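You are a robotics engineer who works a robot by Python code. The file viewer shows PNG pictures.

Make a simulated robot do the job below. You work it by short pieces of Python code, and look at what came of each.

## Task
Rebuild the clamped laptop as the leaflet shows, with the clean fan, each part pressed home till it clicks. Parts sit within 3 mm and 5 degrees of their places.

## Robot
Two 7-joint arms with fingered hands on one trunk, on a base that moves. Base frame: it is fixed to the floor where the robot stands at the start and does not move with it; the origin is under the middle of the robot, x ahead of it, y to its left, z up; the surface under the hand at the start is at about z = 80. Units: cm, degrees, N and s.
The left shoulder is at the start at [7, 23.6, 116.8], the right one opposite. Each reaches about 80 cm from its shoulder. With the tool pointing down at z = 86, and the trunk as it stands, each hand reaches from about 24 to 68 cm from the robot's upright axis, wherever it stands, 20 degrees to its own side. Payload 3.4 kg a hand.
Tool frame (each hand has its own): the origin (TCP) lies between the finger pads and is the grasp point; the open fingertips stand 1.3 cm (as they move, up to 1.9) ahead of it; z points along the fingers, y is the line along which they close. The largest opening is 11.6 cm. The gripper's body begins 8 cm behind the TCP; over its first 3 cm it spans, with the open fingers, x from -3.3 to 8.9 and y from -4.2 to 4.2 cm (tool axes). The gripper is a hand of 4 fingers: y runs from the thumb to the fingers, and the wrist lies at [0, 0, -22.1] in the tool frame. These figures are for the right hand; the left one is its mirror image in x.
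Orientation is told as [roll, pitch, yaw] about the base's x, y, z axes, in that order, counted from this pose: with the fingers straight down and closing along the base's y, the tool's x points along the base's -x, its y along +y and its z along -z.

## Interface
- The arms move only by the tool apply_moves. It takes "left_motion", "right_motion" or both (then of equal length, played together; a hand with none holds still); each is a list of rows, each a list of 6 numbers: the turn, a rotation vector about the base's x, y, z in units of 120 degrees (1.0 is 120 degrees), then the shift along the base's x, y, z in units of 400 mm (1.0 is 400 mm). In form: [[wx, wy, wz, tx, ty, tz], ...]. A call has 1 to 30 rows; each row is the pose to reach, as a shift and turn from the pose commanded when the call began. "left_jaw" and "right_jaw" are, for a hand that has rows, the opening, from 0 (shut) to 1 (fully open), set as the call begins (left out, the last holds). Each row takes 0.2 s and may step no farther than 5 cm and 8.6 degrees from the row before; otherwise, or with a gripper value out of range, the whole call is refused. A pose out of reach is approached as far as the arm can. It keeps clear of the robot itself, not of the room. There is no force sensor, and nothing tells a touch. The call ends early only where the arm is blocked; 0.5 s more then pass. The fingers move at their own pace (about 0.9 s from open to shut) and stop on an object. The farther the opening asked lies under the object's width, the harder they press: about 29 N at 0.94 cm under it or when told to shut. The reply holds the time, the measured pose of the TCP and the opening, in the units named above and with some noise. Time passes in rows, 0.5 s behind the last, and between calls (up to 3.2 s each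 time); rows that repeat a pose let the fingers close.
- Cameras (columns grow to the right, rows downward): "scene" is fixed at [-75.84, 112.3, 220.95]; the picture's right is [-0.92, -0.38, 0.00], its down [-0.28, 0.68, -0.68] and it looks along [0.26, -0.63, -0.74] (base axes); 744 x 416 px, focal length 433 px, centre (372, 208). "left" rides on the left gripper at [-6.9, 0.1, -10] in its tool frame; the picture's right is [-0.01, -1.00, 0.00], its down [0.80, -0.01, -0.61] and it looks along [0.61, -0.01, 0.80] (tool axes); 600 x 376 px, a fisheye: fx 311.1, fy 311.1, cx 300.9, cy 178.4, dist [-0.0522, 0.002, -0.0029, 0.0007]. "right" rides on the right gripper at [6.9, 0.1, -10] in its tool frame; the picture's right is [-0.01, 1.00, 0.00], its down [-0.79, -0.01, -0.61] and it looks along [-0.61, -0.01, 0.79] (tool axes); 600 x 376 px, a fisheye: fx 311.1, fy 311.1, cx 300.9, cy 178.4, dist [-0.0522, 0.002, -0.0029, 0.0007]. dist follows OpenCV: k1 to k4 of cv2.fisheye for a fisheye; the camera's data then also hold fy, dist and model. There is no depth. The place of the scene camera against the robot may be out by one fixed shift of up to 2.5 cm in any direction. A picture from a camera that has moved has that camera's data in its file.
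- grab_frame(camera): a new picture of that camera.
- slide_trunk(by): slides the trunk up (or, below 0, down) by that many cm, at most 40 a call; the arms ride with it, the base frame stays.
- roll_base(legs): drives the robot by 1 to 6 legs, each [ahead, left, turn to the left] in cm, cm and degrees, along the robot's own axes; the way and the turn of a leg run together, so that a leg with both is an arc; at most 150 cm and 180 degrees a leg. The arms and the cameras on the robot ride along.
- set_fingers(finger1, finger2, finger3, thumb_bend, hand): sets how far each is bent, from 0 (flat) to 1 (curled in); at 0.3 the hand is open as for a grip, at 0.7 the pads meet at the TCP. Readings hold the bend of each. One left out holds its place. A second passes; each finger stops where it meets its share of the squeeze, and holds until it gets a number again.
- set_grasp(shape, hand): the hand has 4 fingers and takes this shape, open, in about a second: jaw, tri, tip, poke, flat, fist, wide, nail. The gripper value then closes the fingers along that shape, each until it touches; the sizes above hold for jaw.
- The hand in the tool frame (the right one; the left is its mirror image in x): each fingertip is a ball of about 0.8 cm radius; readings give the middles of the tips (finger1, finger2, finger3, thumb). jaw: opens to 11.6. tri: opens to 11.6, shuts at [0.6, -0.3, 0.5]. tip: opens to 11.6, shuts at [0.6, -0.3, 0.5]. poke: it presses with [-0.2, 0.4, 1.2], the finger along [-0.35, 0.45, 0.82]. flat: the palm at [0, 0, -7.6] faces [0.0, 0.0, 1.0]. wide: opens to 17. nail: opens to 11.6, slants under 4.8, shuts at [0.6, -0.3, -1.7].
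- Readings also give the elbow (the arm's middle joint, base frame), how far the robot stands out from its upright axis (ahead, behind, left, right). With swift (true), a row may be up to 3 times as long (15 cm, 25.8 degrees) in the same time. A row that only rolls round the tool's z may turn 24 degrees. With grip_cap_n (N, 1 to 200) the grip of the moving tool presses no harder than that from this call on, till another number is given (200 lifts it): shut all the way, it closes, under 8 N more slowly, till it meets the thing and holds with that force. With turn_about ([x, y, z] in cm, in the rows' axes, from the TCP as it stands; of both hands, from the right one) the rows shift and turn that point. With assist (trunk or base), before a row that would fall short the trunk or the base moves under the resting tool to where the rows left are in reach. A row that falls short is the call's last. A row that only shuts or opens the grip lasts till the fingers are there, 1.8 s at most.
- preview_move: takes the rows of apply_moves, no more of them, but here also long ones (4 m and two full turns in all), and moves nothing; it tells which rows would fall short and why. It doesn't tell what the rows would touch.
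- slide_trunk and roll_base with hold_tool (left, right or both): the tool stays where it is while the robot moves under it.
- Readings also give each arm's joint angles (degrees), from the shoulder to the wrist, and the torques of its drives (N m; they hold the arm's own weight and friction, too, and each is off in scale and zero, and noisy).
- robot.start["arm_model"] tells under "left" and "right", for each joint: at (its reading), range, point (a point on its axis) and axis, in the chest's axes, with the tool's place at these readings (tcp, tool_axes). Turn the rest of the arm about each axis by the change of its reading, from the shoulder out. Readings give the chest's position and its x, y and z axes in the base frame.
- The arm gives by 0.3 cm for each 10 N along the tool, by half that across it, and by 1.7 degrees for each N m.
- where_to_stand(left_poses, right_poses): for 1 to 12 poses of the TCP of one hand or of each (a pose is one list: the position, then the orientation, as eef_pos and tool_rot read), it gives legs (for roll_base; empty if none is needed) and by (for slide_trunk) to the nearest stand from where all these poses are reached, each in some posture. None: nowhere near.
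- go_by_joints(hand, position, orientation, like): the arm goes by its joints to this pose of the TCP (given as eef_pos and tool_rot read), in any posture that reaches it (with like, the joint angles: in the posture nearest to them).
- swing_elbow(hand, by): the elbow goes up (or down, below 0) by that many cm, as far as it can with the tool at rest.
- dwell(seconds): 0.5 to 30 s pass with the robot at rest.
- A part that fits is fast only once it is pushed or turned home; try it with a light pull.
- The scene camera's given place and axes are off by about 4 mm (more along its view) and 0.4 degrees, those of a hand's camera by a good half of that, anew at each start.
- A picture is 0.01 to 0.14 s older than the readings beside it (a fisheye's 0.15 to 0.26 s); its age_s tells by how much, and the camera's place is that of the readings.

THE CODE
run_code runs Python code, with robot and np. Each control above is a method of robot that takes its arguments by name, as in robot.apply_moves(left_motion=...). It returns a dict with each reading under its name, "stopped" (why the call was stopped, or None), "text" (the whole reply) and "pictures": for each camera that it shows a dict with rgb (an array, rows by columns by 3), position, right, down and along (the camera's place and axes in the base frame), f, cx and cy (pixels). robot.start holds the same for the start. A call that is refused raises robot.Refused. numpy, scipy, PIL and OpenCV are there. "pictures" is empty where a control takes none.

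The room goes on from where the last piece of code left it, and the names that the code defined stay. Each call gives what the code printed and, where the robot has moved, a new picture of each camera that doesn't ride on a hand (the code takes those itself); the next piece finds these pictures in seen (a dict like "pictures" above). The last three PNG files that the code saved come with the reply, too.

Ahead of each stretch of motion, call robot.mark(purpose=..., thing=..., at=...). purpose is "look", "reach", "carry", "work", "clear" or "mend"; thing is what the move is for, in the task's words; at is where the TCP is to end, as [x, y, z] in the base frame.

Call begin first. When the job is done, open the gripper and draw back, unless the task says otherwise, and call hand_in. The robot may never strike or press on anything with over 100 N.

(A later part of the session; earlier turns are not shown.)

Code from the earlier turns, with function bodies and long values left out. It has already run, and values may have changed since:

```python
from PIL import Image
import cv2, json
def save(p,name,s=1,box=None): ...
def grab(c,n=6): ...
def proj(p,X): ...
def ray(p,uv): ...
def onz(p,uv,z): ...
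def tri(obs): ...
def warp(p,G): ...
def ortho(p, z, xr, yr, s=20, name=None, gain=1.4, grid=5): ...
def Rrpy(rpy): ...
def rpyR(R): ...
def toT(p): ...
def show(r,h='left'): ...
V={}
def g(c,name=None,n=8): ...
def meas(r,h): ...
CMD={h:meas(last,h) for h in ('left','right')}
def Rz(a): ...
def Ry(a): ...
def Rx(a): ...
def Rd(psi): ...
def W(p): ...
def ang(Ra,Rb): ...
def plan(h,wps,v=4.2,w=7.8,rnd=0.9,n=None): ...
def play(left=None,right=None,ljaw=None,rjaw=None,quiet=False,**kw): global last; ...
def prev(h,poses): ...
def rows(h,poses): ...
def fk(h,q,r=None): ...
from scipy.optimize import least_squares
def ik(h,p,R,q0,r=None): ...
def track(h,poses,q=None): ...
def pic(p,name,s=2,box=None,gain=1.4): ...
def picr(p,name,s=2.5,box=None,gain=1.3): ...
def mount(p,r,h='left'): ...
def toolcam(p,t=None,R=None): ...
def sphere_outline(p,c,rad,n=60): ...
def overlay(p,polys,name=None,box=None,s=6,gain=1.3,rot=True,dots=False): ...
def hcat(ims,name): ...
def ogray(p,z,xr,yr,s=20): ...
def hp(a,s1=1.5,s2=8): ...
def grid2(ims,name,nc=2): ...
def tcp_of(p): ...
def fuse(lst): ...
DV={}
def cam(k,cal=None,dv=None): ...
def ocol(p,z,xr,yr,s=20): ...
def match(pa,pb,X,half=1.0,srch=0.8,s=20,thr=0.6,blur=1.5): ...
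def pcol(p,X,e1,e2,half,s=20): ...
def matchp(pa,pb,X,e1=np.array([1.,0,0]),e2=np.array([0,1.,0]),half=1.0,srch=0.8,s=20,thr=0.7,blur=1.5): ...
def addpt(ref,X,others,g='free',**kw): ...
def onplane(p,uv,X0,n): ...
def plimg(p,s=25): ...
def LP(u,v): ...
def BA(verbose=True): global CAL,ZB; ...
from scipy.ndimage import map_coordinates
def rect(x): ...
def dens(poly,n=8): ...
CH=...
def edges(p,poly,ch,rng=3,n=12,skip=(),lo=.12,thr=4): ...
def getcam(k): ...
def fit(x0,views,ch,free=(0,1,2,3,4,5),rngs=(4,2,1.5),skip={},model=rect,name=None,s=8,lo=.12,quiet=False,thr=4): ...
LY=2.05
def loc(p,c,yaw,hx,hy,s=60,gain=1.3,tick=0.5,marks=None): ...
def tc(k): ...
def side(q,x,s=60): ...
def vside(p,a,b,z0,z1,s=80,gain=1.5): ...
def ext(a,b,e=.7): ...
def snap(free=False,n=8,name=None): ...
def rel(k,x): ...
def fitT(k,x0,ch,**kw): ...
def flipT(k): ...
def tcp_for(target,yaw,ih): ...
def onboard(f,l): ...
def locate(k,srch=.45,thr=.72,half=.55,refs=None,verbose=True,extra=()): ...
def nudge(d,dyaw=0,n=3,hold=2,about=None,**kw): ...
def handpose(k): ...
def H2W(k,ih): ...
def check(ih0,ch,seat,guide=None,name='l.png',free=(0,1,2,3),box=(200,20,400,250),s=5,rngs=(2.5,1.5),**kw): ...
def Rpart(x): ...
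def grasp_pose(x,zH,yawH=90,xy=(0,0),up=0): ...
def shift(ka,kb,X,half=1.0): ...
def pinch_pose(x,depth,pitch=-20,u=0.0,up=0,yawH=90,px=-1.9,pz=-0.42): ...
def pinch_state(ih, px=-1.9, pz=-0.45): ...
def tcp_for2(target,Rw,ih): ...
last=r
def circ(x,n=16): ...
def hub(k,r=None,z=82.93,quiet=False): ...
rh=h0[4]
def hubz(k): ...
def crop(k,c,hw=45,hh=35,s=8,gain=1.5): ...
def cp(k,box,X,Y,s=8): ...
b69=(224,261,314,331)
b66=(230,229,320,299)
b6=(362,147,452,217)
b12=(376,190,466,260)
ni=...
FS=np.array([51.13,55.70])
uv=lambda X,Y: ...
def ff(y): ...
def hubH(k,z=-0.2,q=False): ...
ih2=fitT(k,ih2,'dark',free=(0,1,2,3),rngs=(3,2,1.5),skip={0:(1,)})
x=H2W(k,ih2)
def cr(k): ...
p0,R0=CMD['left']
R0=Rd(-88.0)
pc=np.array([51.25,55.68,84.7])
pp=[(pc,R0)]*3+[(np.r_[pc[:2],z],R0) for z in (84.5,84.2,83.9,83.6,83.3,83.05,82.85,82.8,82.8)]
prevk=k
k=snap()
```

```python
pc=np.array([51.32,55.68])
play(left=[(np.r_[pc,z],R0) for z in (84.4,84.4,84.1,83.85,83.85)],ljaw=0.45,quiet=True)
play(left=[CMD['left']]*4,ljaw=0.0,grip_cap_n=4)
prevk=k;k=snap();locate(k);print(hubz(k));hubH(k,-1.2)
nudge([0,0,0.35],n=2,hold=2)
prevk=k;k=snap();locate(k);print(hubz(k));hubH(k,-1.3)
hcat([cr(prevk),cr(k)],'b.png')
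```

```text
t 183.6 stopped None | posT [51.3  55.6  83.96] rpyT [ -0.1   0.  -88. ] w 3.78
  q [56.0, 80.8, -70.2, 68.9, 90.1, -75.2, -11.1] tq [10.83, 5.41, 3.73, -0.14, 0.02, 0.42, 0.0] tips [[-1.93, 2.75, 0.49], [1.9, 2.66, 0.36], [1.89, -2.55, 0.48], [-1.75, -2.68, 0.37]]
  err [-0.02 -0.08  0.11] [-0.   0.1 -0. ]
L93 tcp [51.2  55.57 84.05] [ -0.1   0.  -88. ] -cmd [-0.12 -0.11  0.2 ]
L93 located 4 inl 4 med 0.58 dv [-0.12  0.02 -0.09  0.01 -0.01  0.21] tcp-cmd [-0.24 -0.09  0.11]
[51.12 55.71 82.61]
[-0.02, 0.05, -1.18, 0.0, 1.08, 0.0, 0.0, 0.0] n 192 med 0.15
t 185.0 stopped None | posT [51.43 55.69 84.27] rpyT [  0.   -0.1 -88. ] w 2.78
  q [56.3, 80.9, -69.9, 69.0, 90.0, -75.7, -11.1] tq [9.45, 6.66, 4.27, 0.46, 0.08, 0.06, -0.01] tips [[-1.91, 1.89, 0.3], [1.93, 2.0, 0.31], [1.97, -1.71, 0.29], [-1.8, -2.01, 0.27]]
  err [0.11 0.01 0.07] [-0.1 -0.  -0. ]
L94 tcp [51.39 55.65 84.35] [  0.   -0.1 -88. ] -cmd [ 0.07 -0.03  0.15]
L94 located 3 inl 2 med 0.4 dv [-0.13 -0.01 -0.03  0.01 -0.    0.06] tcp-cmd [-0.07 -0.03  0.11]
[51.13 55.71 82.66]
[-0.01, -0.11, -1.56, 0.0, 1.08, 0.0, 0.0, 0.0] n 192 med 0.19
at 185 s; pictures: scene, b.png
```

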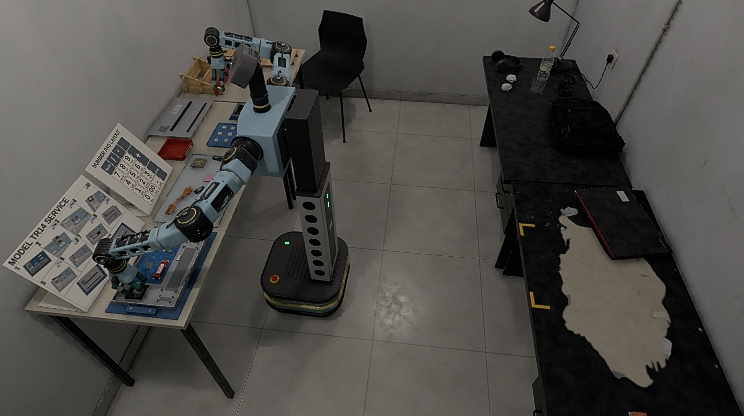

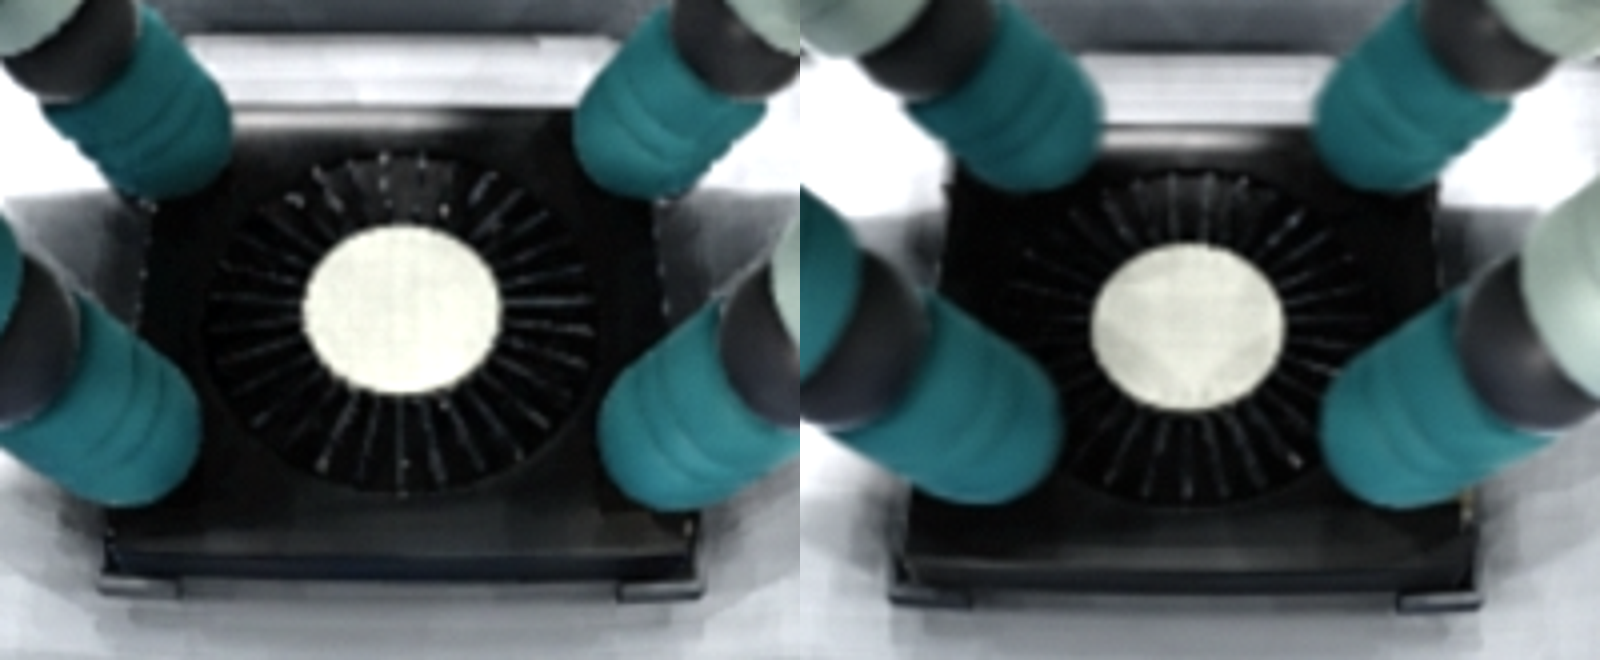

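```python
robot.mark(purpose='reach',thing='heat sink',at=W([55.75,3.15,81.9]))
p0,R0=CMD['left'];Rh=Rd(-88.7)
pp=plan('left',[(p0+[0,0,2.2],R0,1.8)],rnd=0.5);play(left=pp+[pp[-1]],ljaw=0.31,grip_cap_n=20,quiet=True)
k=snap();locate(k);hz=hub(k,rh,82.7);picr(V[k],'b.png',s=5,box=(180,0,420,220),gain=2.5)
if hz[2]<83.0:
    pp=plan('left',[(np.array([52,48,87.8]),Rh),(np.array([55.5,10,87.2]),Rh),(np.array([55.85,3.15,85.0]),Rh),(np.array([55.85,3.15,83.5]),Rh,1.5)])
    play(left=pp+[pp[-1]]*2)
    k=snap(name='a.png')
```

```text
L95 tcp [51.24 55.74 86.46] [  0.2  -0.1 -88.1] -cmd [-0.08  0.06  0.06]
L95 located 2 inl 2 med 0.18 dv [-0.17 -0.08 -0.05 -0.    0.02 -0.02] tcp-cmd [-0.25 -0.02  0.01]
[51.1, 55.65, 82.93, 0.0, 1.08, 0.0, 0.0, 0.0] n 192 med 0.1
t 190.5 stopped None | posT [55.71  3.42 83.54] rpyT [  0.    0.1 -88.6] w 3.63
  q [65.3, 27.6, -79.6, 95.3, 68.1, -90.5, 66.7] tq [15.48, 0.38, 4.32, 3.16, 0.05, 0.07, -0.1] tips [[-1.93, 2.6, 0.47], [1.88, 2.63, 0.44], [1.81, -2.61, 0.51], [-1.87, -2.57, 0.58]]
  err [-0.14  0.27  0.04] [0.1 0.  0.1]
L96 tcp [55.71  3.38 83.66] [  0.1   0.1 -88.6] -cmd [-0.14  0.23  0.16]
at 191 s; pictures: scene, b.png, a.png
```

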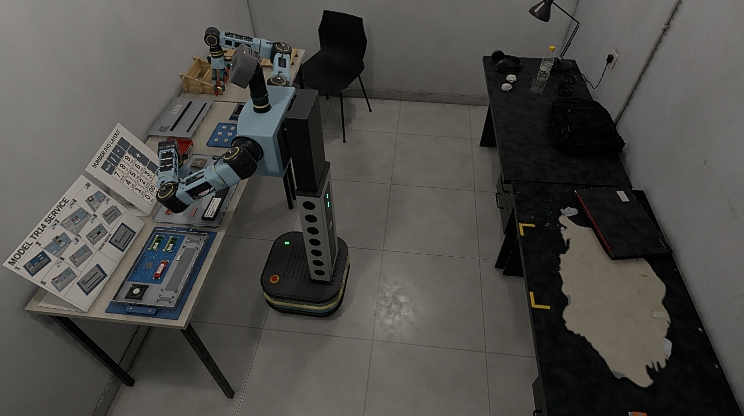

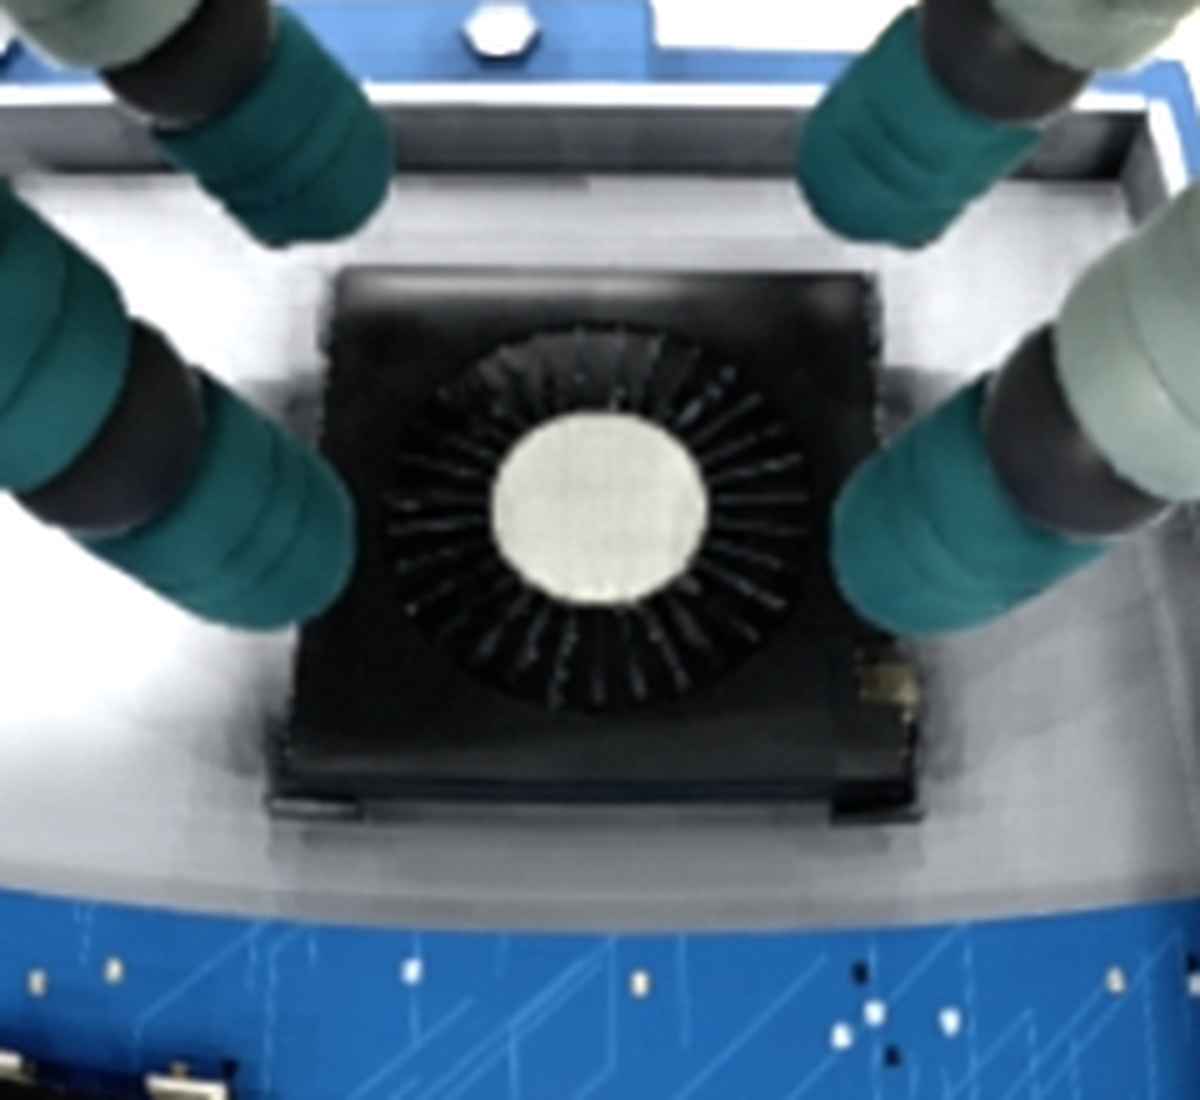

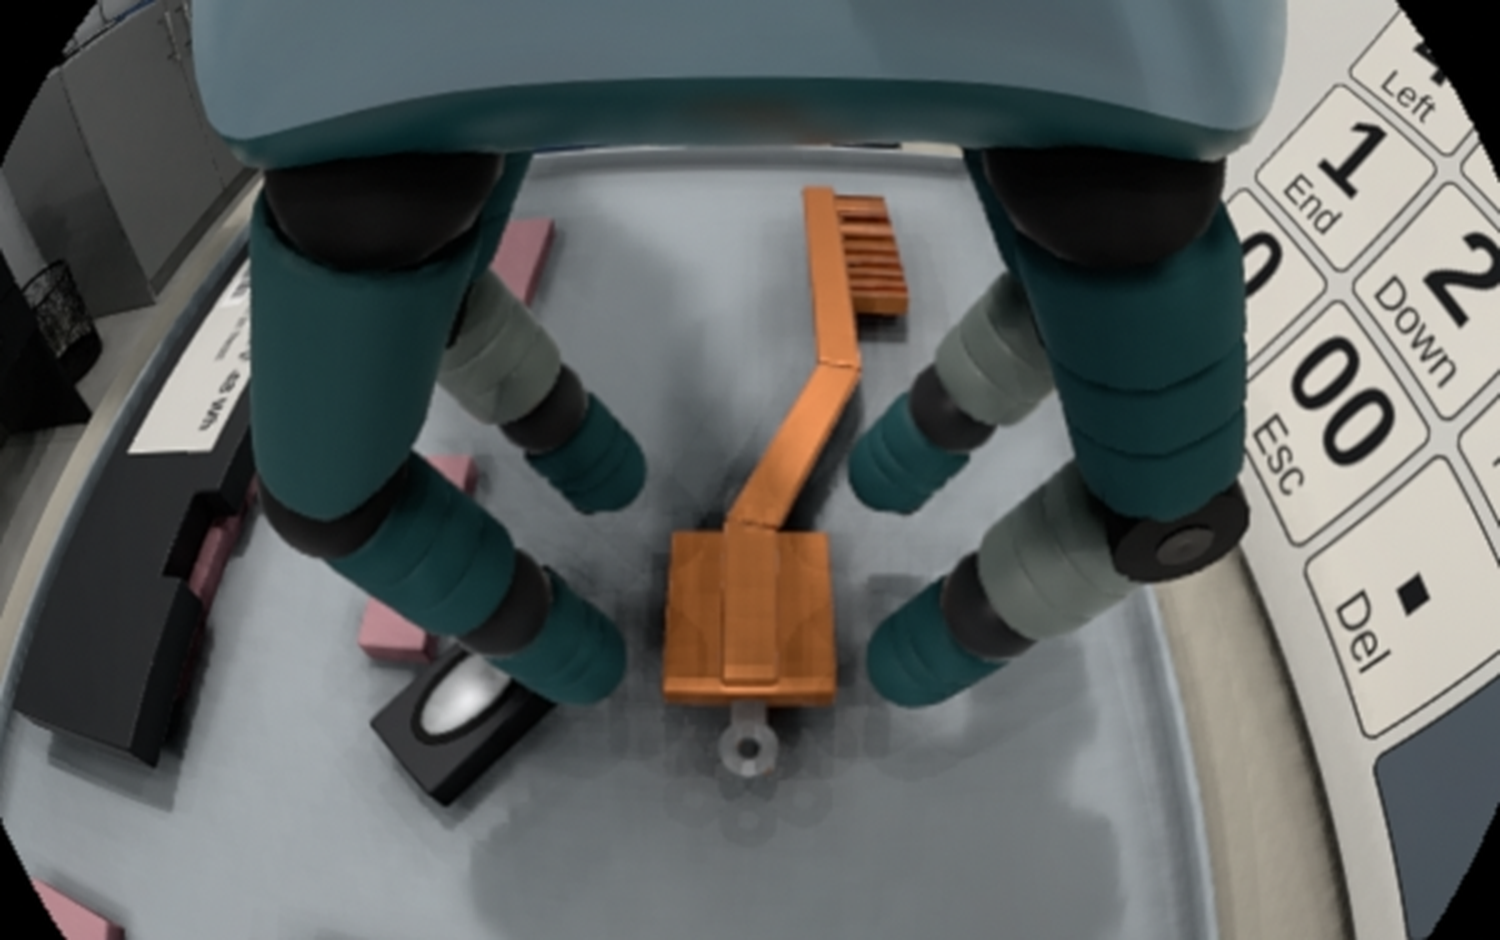

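```python
def prof(k,z,l0,l1,f0=50.3,f1=52.0,ch=lambda im:im.mean(-1)):
    l=np.arange(l0,l1,.01);f=np.arange(f0,f1,.05);F,L=np.meshgrid(f,l,indexing='ij')
    G=np.stack([F,L+(F-51.1)*np.tan(np.radians(LY)),0*F+z],-1);v=ch(warp(cam(k),G).astype(float)).mean(0);return l,v
def edge1(k,z,l0,l1,sign,**kw):
    l,v=prof(k,z,l0,l1,**kw);v=ni.gaussian_filter1d(v,3);return l[np.argmax(sign*np.gradient(v))]
for kk in ['L76','L90','L77','L91','L92','L94','L95']:
    c=cam(kk)['position'];w=edge1(kk,81.93,59.9,61.0,-1);b=edge1(kk,82.09,51.1,52.0,-1,ch=lambda im:im[...,2]-im[...,0]);h=hub(kk,rh,82.7,quiet=True)
    hl=c[1]+(h[1]-c[1])*(c[2]-82.7)/(c[2]-h[2])
    print(kk,'wall',round(w,2),'board',round(b,2),'hub@82.7',round(hl,3),'rel',round(hl-(b+(w-b)*0.47),3))
xs=fitT('L96',np.r_[0.2,0,-2.0,90,3.0,3.35,0,0],'orange',free=(0,1,2,3,5),rngs=(4,2,1.5),skip={0:(1,)},name='a.png',s=9)
picr(V['L96'],'b.png',s=12,box=(260,55,340,175),gain=1.8)
```

```text
L76 wall 60.56 board 51.42 hub@82.7 55.857 rel 0.141
L90 wall 60.53 board 51.45 hub@82.7 55.816 rel 0.098
L77 wall 60.45 board 51.44 hub@82.7 55.689 rel 0.014
L91 wall 60.54 board 51.43 hub@82.7 55.729 rel 0.017
L92 wall 60.47 board 51.43 hub@82.7 55.712 rel 0.033
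L94 wall 60.44 board 51.41 hub@82.7 55.684 rel 0.03
L95 wall 60.61 board 51.44 hub@82.7 55.76 rel 0.01
[8.35, 0.07, -1.86, 90.38, 3.0, 19.79, 0.0, 0.0] n 19 med 0.16
at 191 s; pictures: a.png, b.png
```

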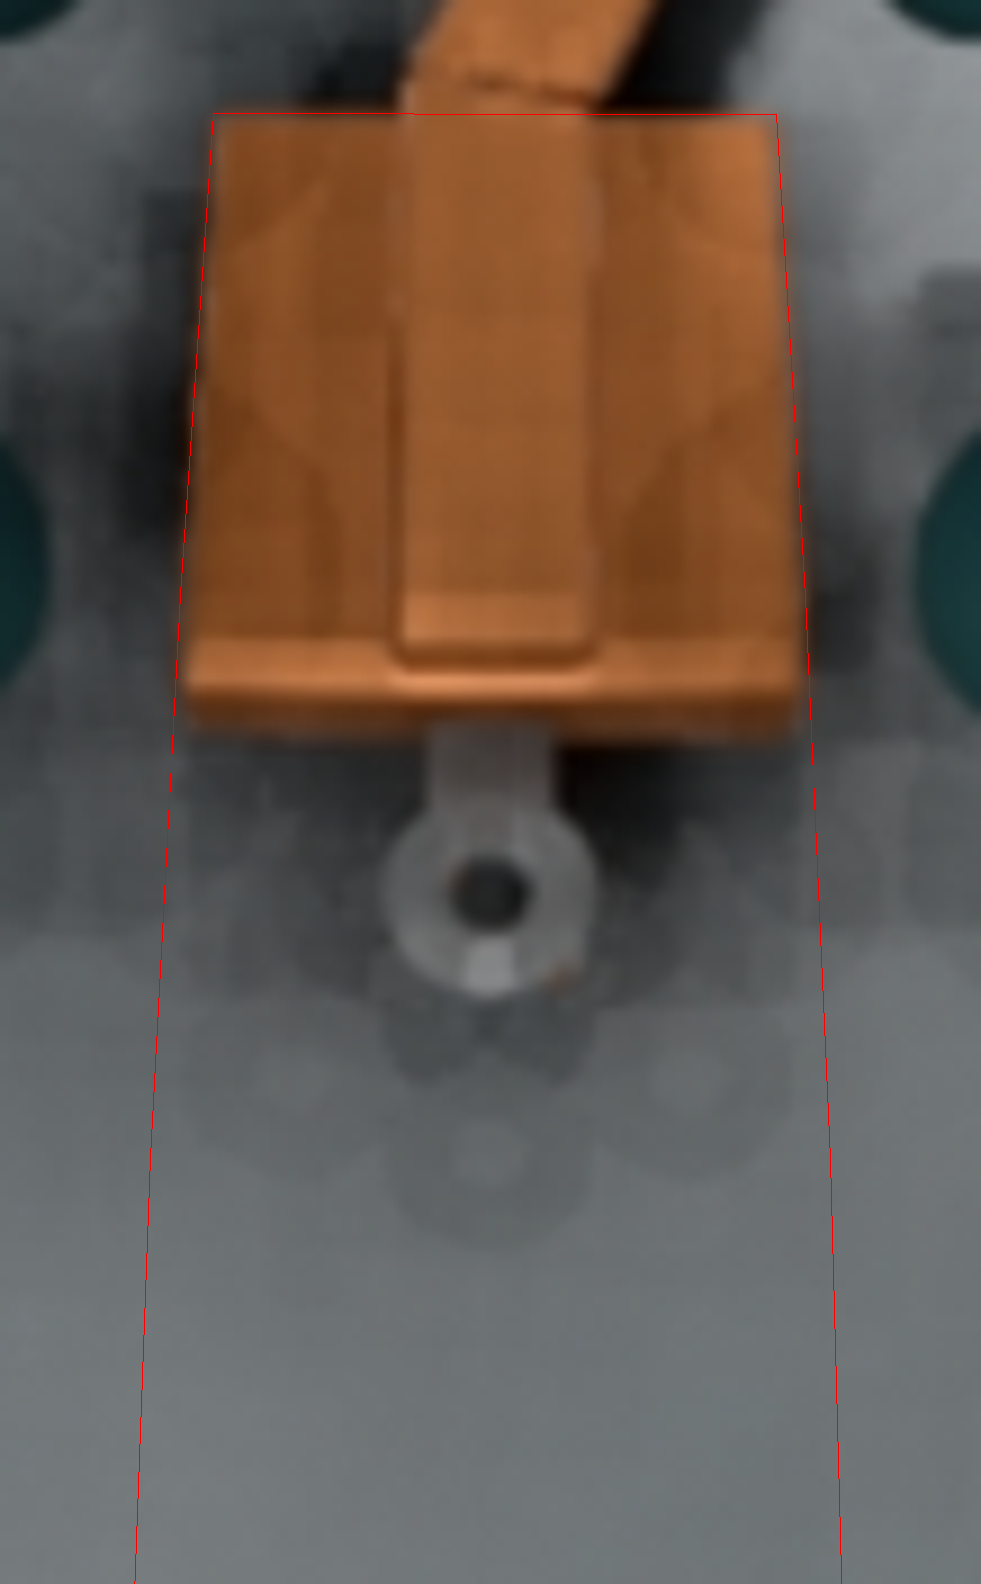

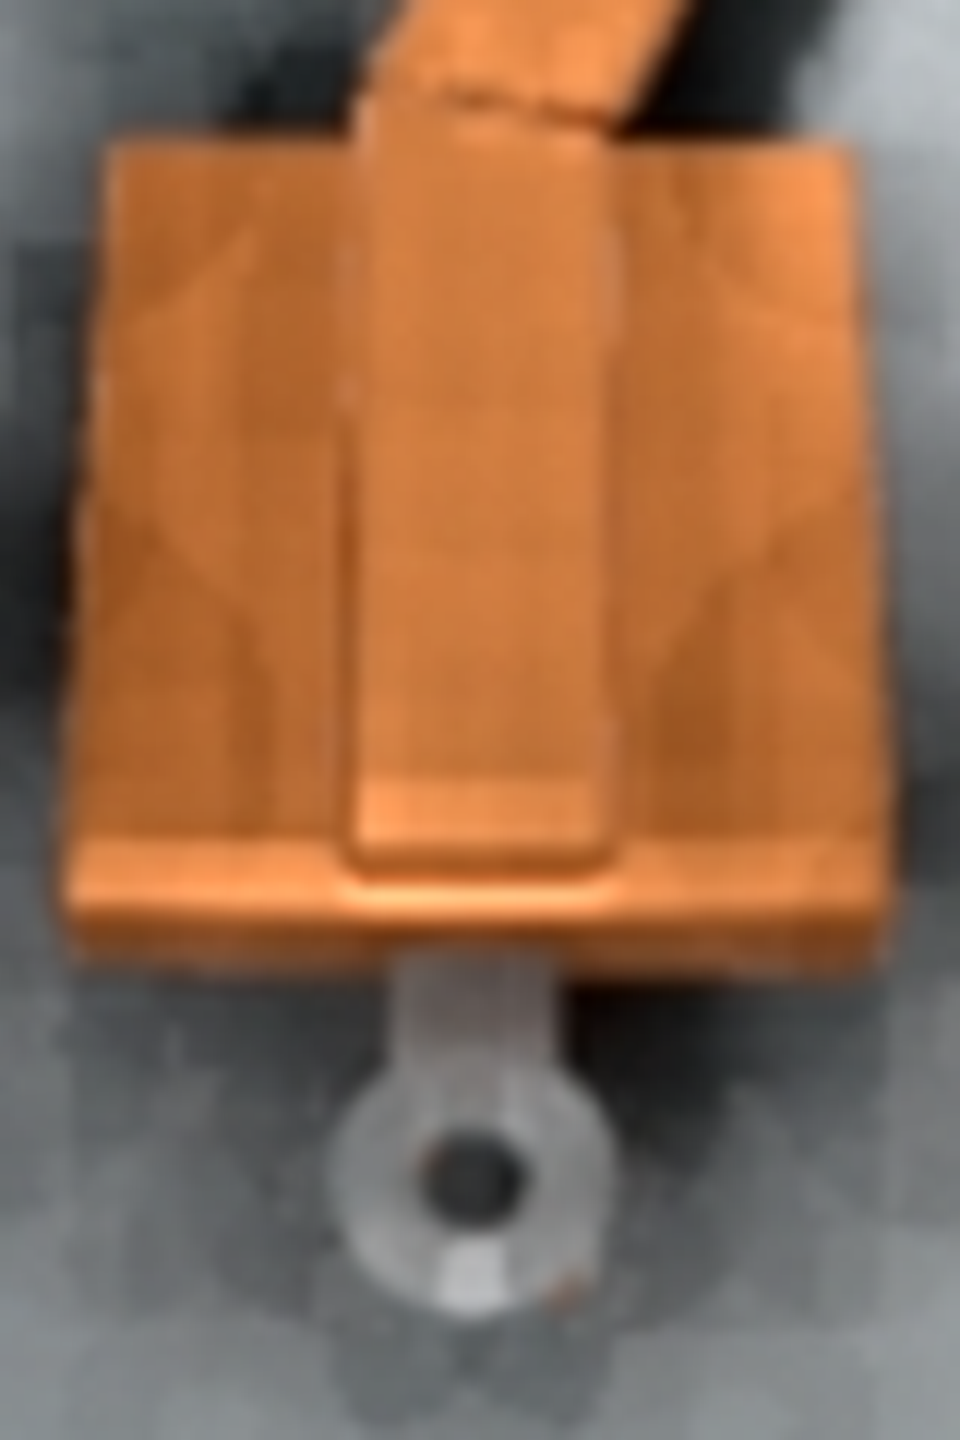

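```python
b96=(260,55,340,175)
C=np.array([onz(*cp('L96',b96,X,Y,12),81.63) for X,Y in[(108,142),(856,148),(893,912),(65,905)]]);print(np.round(C,2))
print(np.linalg.norm(C[0]-C[1]),np.linalg.norm(C[2]-C[3]),np.linalg.norm(C[1]-C[2]),np.linalg.norm(C[0]-C[3]),C.mean(0))
for z in(81.2,81.3,81.4):print(onz(*cp('L96',b96,473,1178,12),z))
print(tri([cp('L96',b96,473,1178,12),cp('L69',b69,530,150),cp('L66',b66,525,130),cp('L12',b12,530,455)]))
print(tri([cp('L96',b96,856,148,12),cp('L69',b69,118,235),cp('L66',b66,143,230),cp('L6',b6,412,63)]))
print(tri([cp('L96',b96,893,912,12),cp('L69',b69,352,101),cp('L66',b66,360,91),cp('L6',b6,622,290)]))
print(tri([cp('L96',b96,108,142,12),cp('L69',b69,395,352),cp('L66',b66,395,365)]))
print(tri([cp('L96',b96,65,905,12),cp('L69',b69,612,210),cp('L66',b66,602,205)]))
ortho(cam('L96'),81.9,(52,62),(-1,20),s=60,gain=1.5,grid=1,name='a.png')
```

```text
[[54.17  4.98 81.63]
 [57.2   5.06 81.63]
 [57.27  1.71 81.63]
 [54.3   1.63 81.63]]
3.0304908789019067 2.9728576631999064 3.354003669306914 3.3545732514230817 [55.73819576  3.34500205 81.63      ]
[55.79850367  0.79403401 81.2       ]
[55.79958193  0.75995511 81.3       ]
[55.80066019  0.7258762  81.4       ]
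(array([55.7960791 ,  0.6294625 , 81.46003625]), [array([ 0.2, -1.7]), array([0.5, 0.5]), array([-0.2, -0.8]), array([0.6, 0.9])])
(array([57.17248452,  4.9251307 , 81.6461203 ]), [array([ 0.5, -2.1]), array([0.2, 1.1]), array([ 0.4, -1. ]), array([0.6, 0.8])])
(array([57.25791715,  1.54157624, 81.71081271]), [array([ 0.1, -2.8]), array([0.3, 0.1]), array([-0.1, -0.4]), array([1. , 1.5])])
(array([54.16003807,  4.91175071, 81.70086019]), [array([ 0.5, -0.4]), array([0.2, 0.7]), array([ 0.3, -0.5])])
(array([54.2796063 ,  1.5486408 , 81.76172306]), [array([ 1. , -0.5]), array([0.4, 0.6]), array([ 0.3, -0.4])])
at 191 s; pictures: a.png
```

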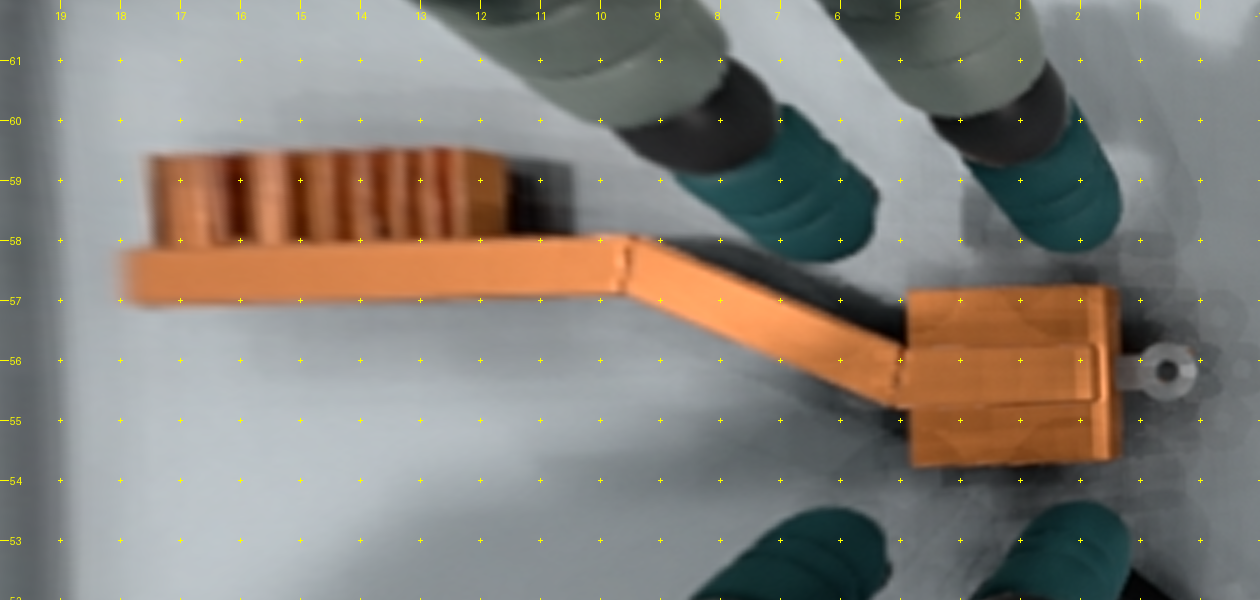

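```python
HS={'a':1.5,'b':1.675,'p0':1.52,'p1':2.5,'pe':14.55,'pz':0.27,'ey':2.62,'ez':-0.23,'er':0.52}
def hs_segs(h):
    a,b=h['a'],h['b'];z=h['pz']
    # (start,end,inside point,channel)
    return [((a,-1.3,0),(a,1.5,0),(0,0,0),'orange'),((-a,-1.3,0),(-a,1.5,0),(0,0,0),'orange'),
            ((-1.35,b,0),(-0.7,b,0),(-1,0,0),'orange'),((0.8,b,0),(1.35,b,0),(1,0,0),'orange'),
            ((-1.3,-b,-.5),(-0.5,-b,-.5),(-1,0,0),'orange'),((0.5,-b,-.5),(1.3,-b,-.5),(1,0,0),'orange'),
            ((h['p0'],6.8,z),(h['p0'],14.0,z),(2,10,z),'orange'),((h['p1'],6.5,z),(h['p1'],7.6,z),(2,7,z),'orange'),
            ((h['p0']+.2,h['pe'],z),(h['p1']-.2,h['pe'],z),(2,10,z),'orange')]
def hs_fit(p,x,h=None,free=(0,1,2,3,6,7),hfree=(),rngs=(3,1.5),name=None,use=None,prior=None):
    h=dict(HS if h is None else h);x=np.array(x,float);free=list(free);I=cv2.GaussianBlur(CH['orange'](p['rgb']).astype(np.float32),(0,0),.5)
    T=lambda x,P:x[:3]+np.array(P)@Rpart(x).T
    for rng in rngs:
        E=[]
        for j,(A,B,Cc,_) in enumerate(hs_segs(h)):
            if use is not None and j not in use: continue
            A,B=np.array(A),np.array(B)
            for t in np.linspace(0,1,8):
                X=T(x,A*(1-t)+B*t);u=proj(p,X);d=proj(p,T(x,A*(1-t-.01)+B*(t+.01)))-u;d/=np.linalg.norm(d);nn=np.array([-d[1],d[0]])
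                if nn@(u-proj(p,T(x,Cc)))<0:nn=-nn
                s=np.arange(-rng-.5,rng+.51,.1);pts=u+s[:,None]*nn;v=map_coordinates(I,[pts[:,1],pts[:,0]],order=3,mode='nearest');gr=v[:-10]-v[10:];i=np.argmax(gr)
                if gr[i]>6 and 0<i<len(gr)-1:E.append((j,t,u+s[5:-5][i]*nn,nn))
        def f(y):
            z=x.copy();z[free]=y[:len(free)];hh=dict(h);hh.update(zip(hfree,y[len(free):]));S=hs_segs(hh)
            X=T(z,[np.array(S[j][0])*(1-t)+np.array(S[j][1])*t for j,t,_,_ in E]);r=((proj(p,X)-np.array([e[2] for e in E]))*np.array([e[3] for e in E])).sum(1)
            return r if prior is None else np.r_[r,prior(z)]
        so=least_squares(f,np.r_[x[free],[h[n] for n in hfree]],loss='cauchy',f_scale=.4);x[free]=so.x[:len(free)];h.update(zip(hfree,so.x[len(free):]))
    print(np.round(x,2).tolist(),{n:round(h[n],2) for n in hfree},'n',len(E),'med',round(np.median(abs(so.fun)),2))
    if name:
        a=np.linspace(0,2*np.pi,30);ring=np.stack([h['er']*np.cos(a),h['er']*np.sin(a)-h['ey'],0*a+h['ez']],1)
        overlay(p,[T(x,np.linspace(s[0],s[1],8)) for s in hs_segs(h)]+[T(x,ring)],name,s=4,gain=1.6)
    return x,h
x96,HS=hs_fit(flipT('L96'),np.r_[0.03,0.03,-1.97,90.3,3,3.35,0,0],free=(0,1,3),hfree=('a','b','p0','p1','pe'),name='a.png')
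print(np.round(H2W('L96',x96),2))
nudge([0.0,0.0,-1.66],dyaw=0.2,n=5,hold=2)
k=snap();ih,_=hs_fit(flipT(k),x96+[0,0,1.68,0,0,0,0,0],free=(0,1,2,3),rngs=(5,3,1.5),name='b.png');picr(V[k],'c.png',s=6,box=(200,50,400,220),gain=1.8)
```

```text
[0.08, 0.02, -1.97, 90.05, 3.0, 3.35, 0.0, 0.0] {'a': np.float64(1.5), 'b': np.float64(1.7), 'p0': np.float64(1.51), 'p1': np.float64(2.48), 'pe': np.float64(14.38)} n 72 med 0.09
[ 5.573e+01  3.300e+00  8.169e+01  1.420e+00  3.000e+00  3.350e+00
  1.200e-01 -7.000e-02]
t 192.0 stopped None | posT [55.66  3.25 82.04] rpyT [  0.    0.1 -88.6] w 3.63
  q [63.9, 27.0, -80.4, 93.7, 66.7, -88.7, 66.2] tq [15.91, 0.63, 3.85, 3.56, 0.05, 0.07, -0.05] tips [[-1.93, 2.6, 0.47], [1.88, 2.63, 0.44], [1.81, -2.61, 0.51], [-1.87, -2.57, 0.58]]
  err [-0.19  0.1   0.2 ] [ 0.1  0.  -0.1]
L97 tcp [55.69  3.18 82.01] [  0.    0.1 -88.6] -cmd [-0.16  0.03  0.17]
[0.07, -0.01, -0.3, 90.13, 3.0, 3.35, 0.0, 0.0] {} n 64 med 0.12
at 192 s; pictures: scene, a.png, b.png, c.png
```

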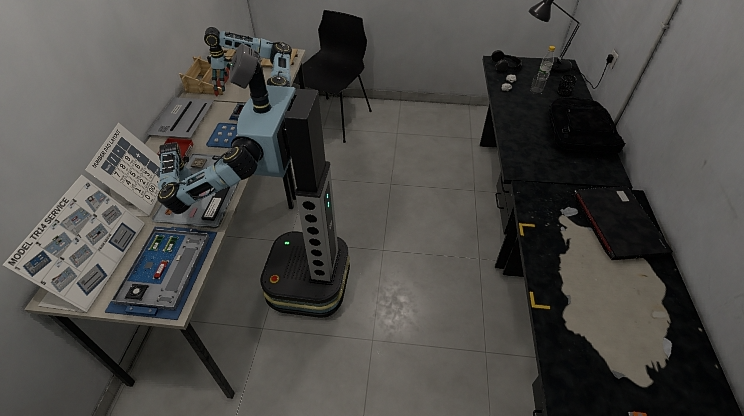

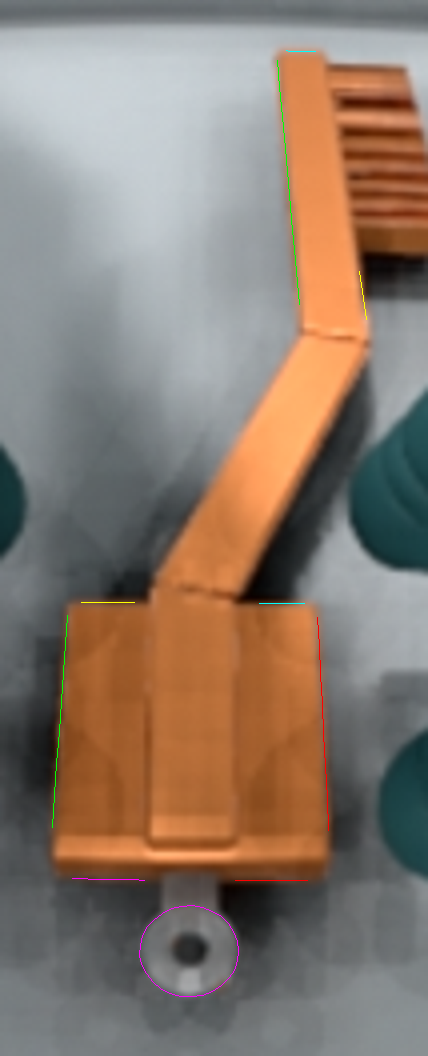

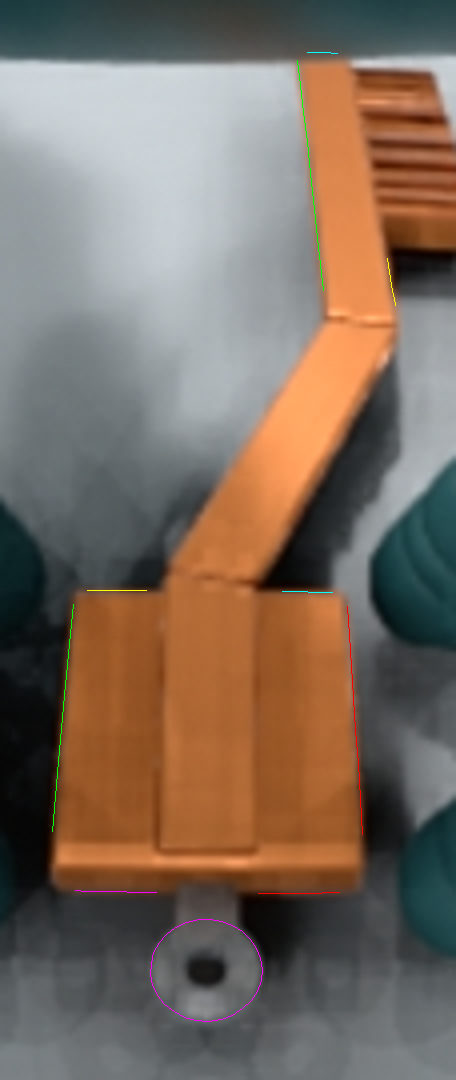

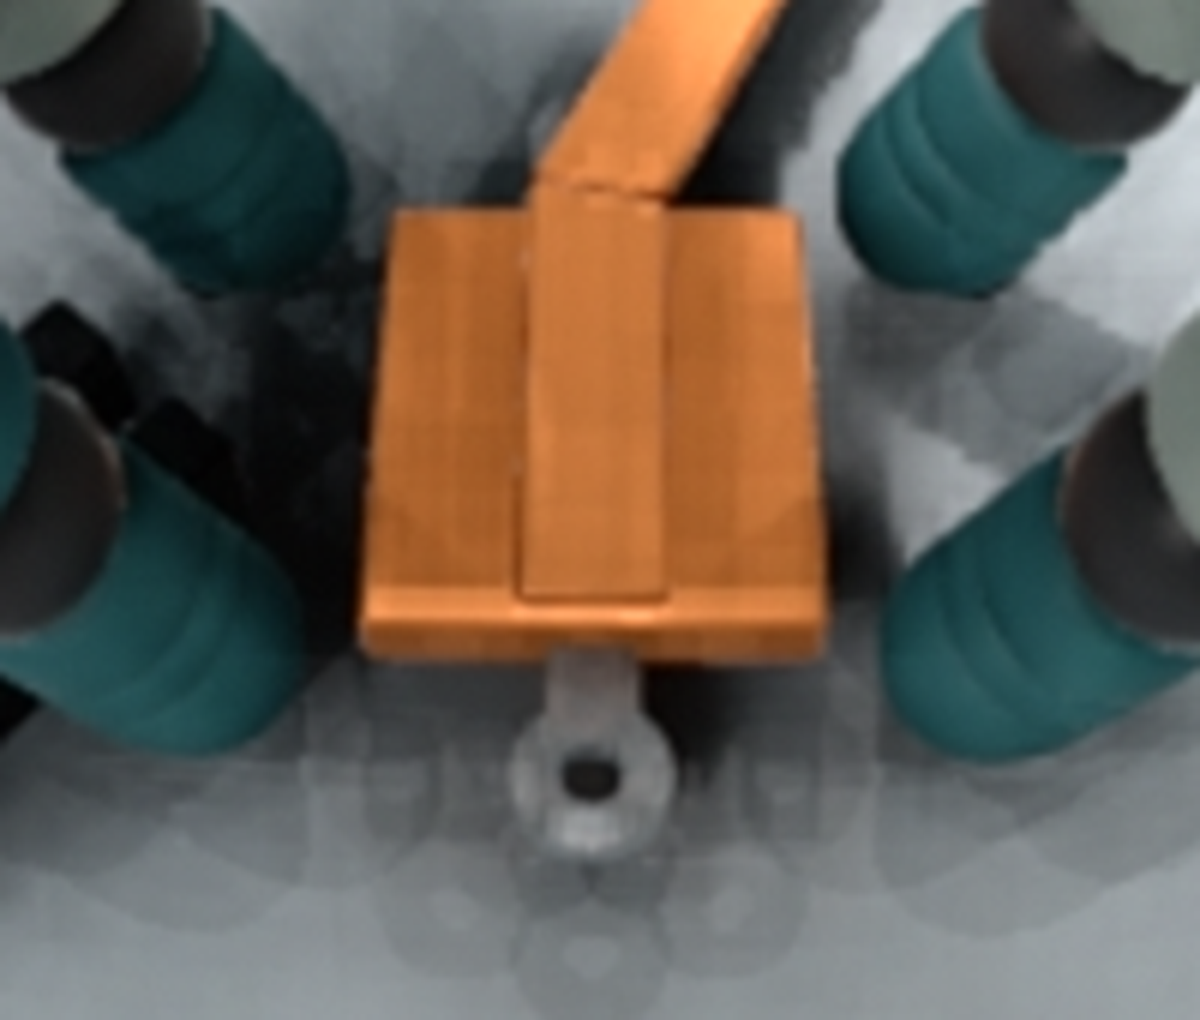

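```python
p0,R0=CMD['left']
play(left=[(p0+[0,-0.03,-0.06],R0)]*5,ljaw=0.0,grip_cap_n=16)
k=snap();ih,_=hs_fit(flipT(k),ih,free=(0,1,2,3),use=range(8));picr(V[k],'a.png',s=6,box=(200,50,400,220),gain=1.8)
if last['left_width']>2.2 and abs(ih[0])<0.2 and abs(ih[3]-90)<3:
    robot.mark(purpose='carry',thing='heat sink',at=W([52.6,44.06,83.3]))
    pp=plan('left',[(CMD['left'][0]+[0,0,1.0],R0,0.6)],rnd=0.6);play(left=pp+[pp[-1]]*1)
    k=snap();ih2,_=hs_fit(flipT(k),ih,free=(0,1,2,3,6),use=range(8),name='b.png');picr(V[k],'c.png')
```

```text
t 194.2 stopped None | posT [55.82  3.16 81.97] rpyT [ -0.1   0.  -88.6] w 2.19
  q [63.9, 26.9, -80.3, 93.6, 66.8, -88.7, 66.1] tq [14.42, 0.06, 3.24, 2.28, 0.12, -0.15, -0.06] tips [[-1.91, 1.45, 0.29], [1.93, 1.89, 0.46], [1.98, -2.1, 0.49], [-1.92, -1.16, 0.11]]
  err [-0.03  0.04  0.19] [-0.   0.1 -0.1]
L98 tcp [55.78  3.17 82.07] [ -0.1  -0.  -88.5] -cmd [-0.07  0.05  0.29]
[-0.04, -0.07, -0.17, 83.6, 3.0, 3.35, 0.0, 0.0] {} n 23 med 0.15
at 194 s; pictures: scene, a.png
```

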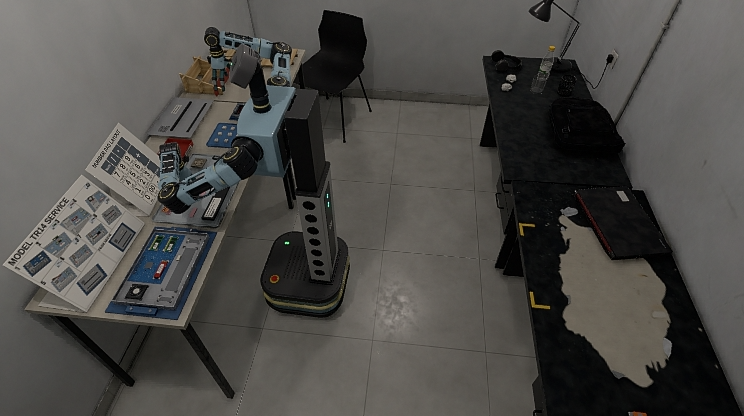

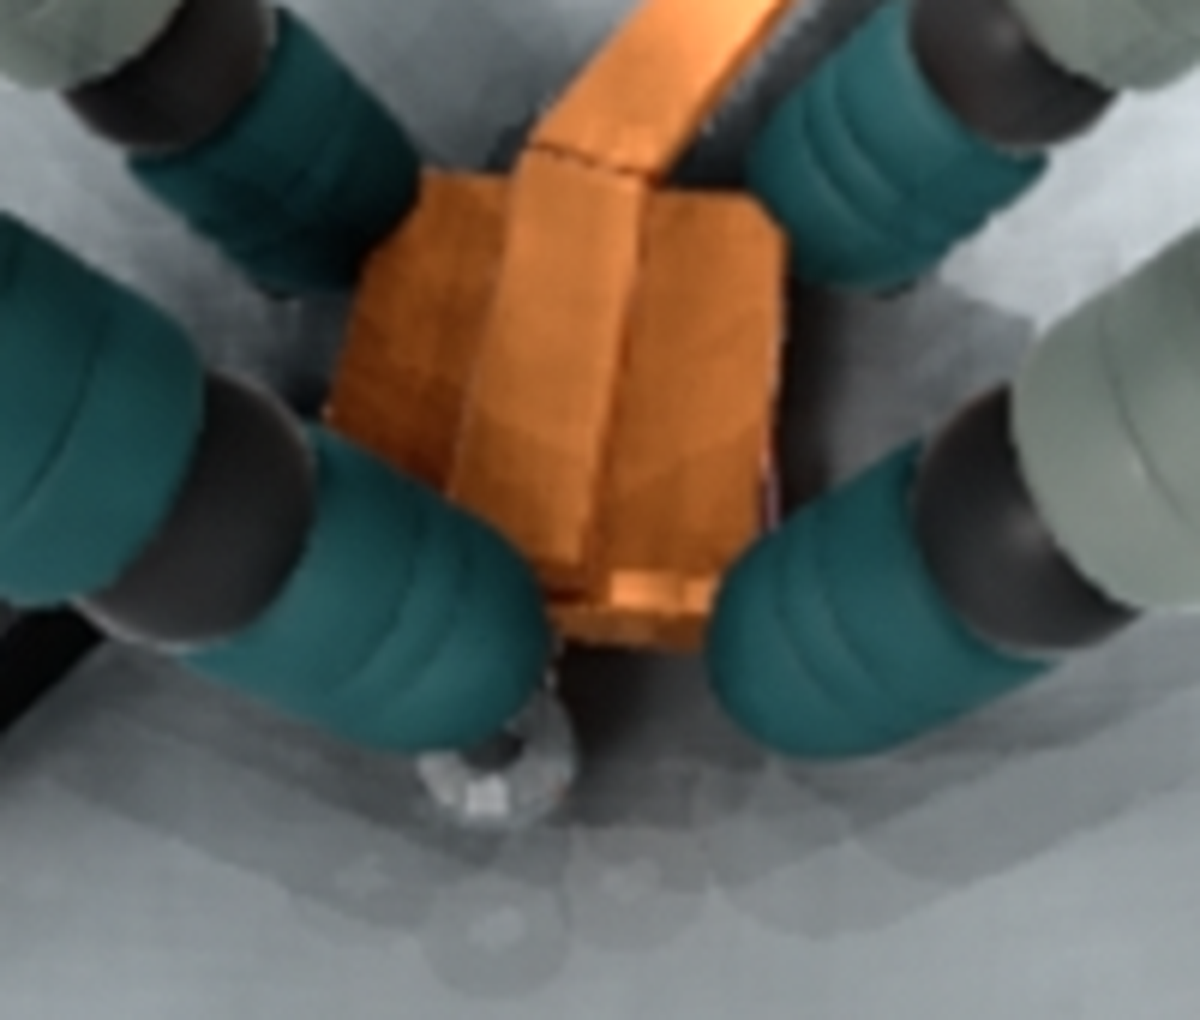

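```python
k=snap(name='a.png')
best=None
ih,_=hs_fit(flipT(k),np.r_[-0.15,-0.2,-0.25,83,3,3.35,0,0],free=(0,1,2,3),use=(0,1,2,3,6,7),rngs=(10,5,2),name='b.png')
print(np.round(H2W(k,ih),2))
```

```text
L99 tcp [55.78  3.17 82.07] [ -0.1  -0.  -88.5] -cmd [-0.07  0.05  0.29]
[-0.1, -0.29, -0.24, 82.49, 3.0, 3.35, 0.0, 0.0] {} n 41 med 0.18
[ 5.549e+01  3.260e+00  8.183e+01 -6.060e+00  3.000e+00  3.350e+00
 -2.000e-02  7.000e-02]
at 194 s; pictures: a.png, b.png
```

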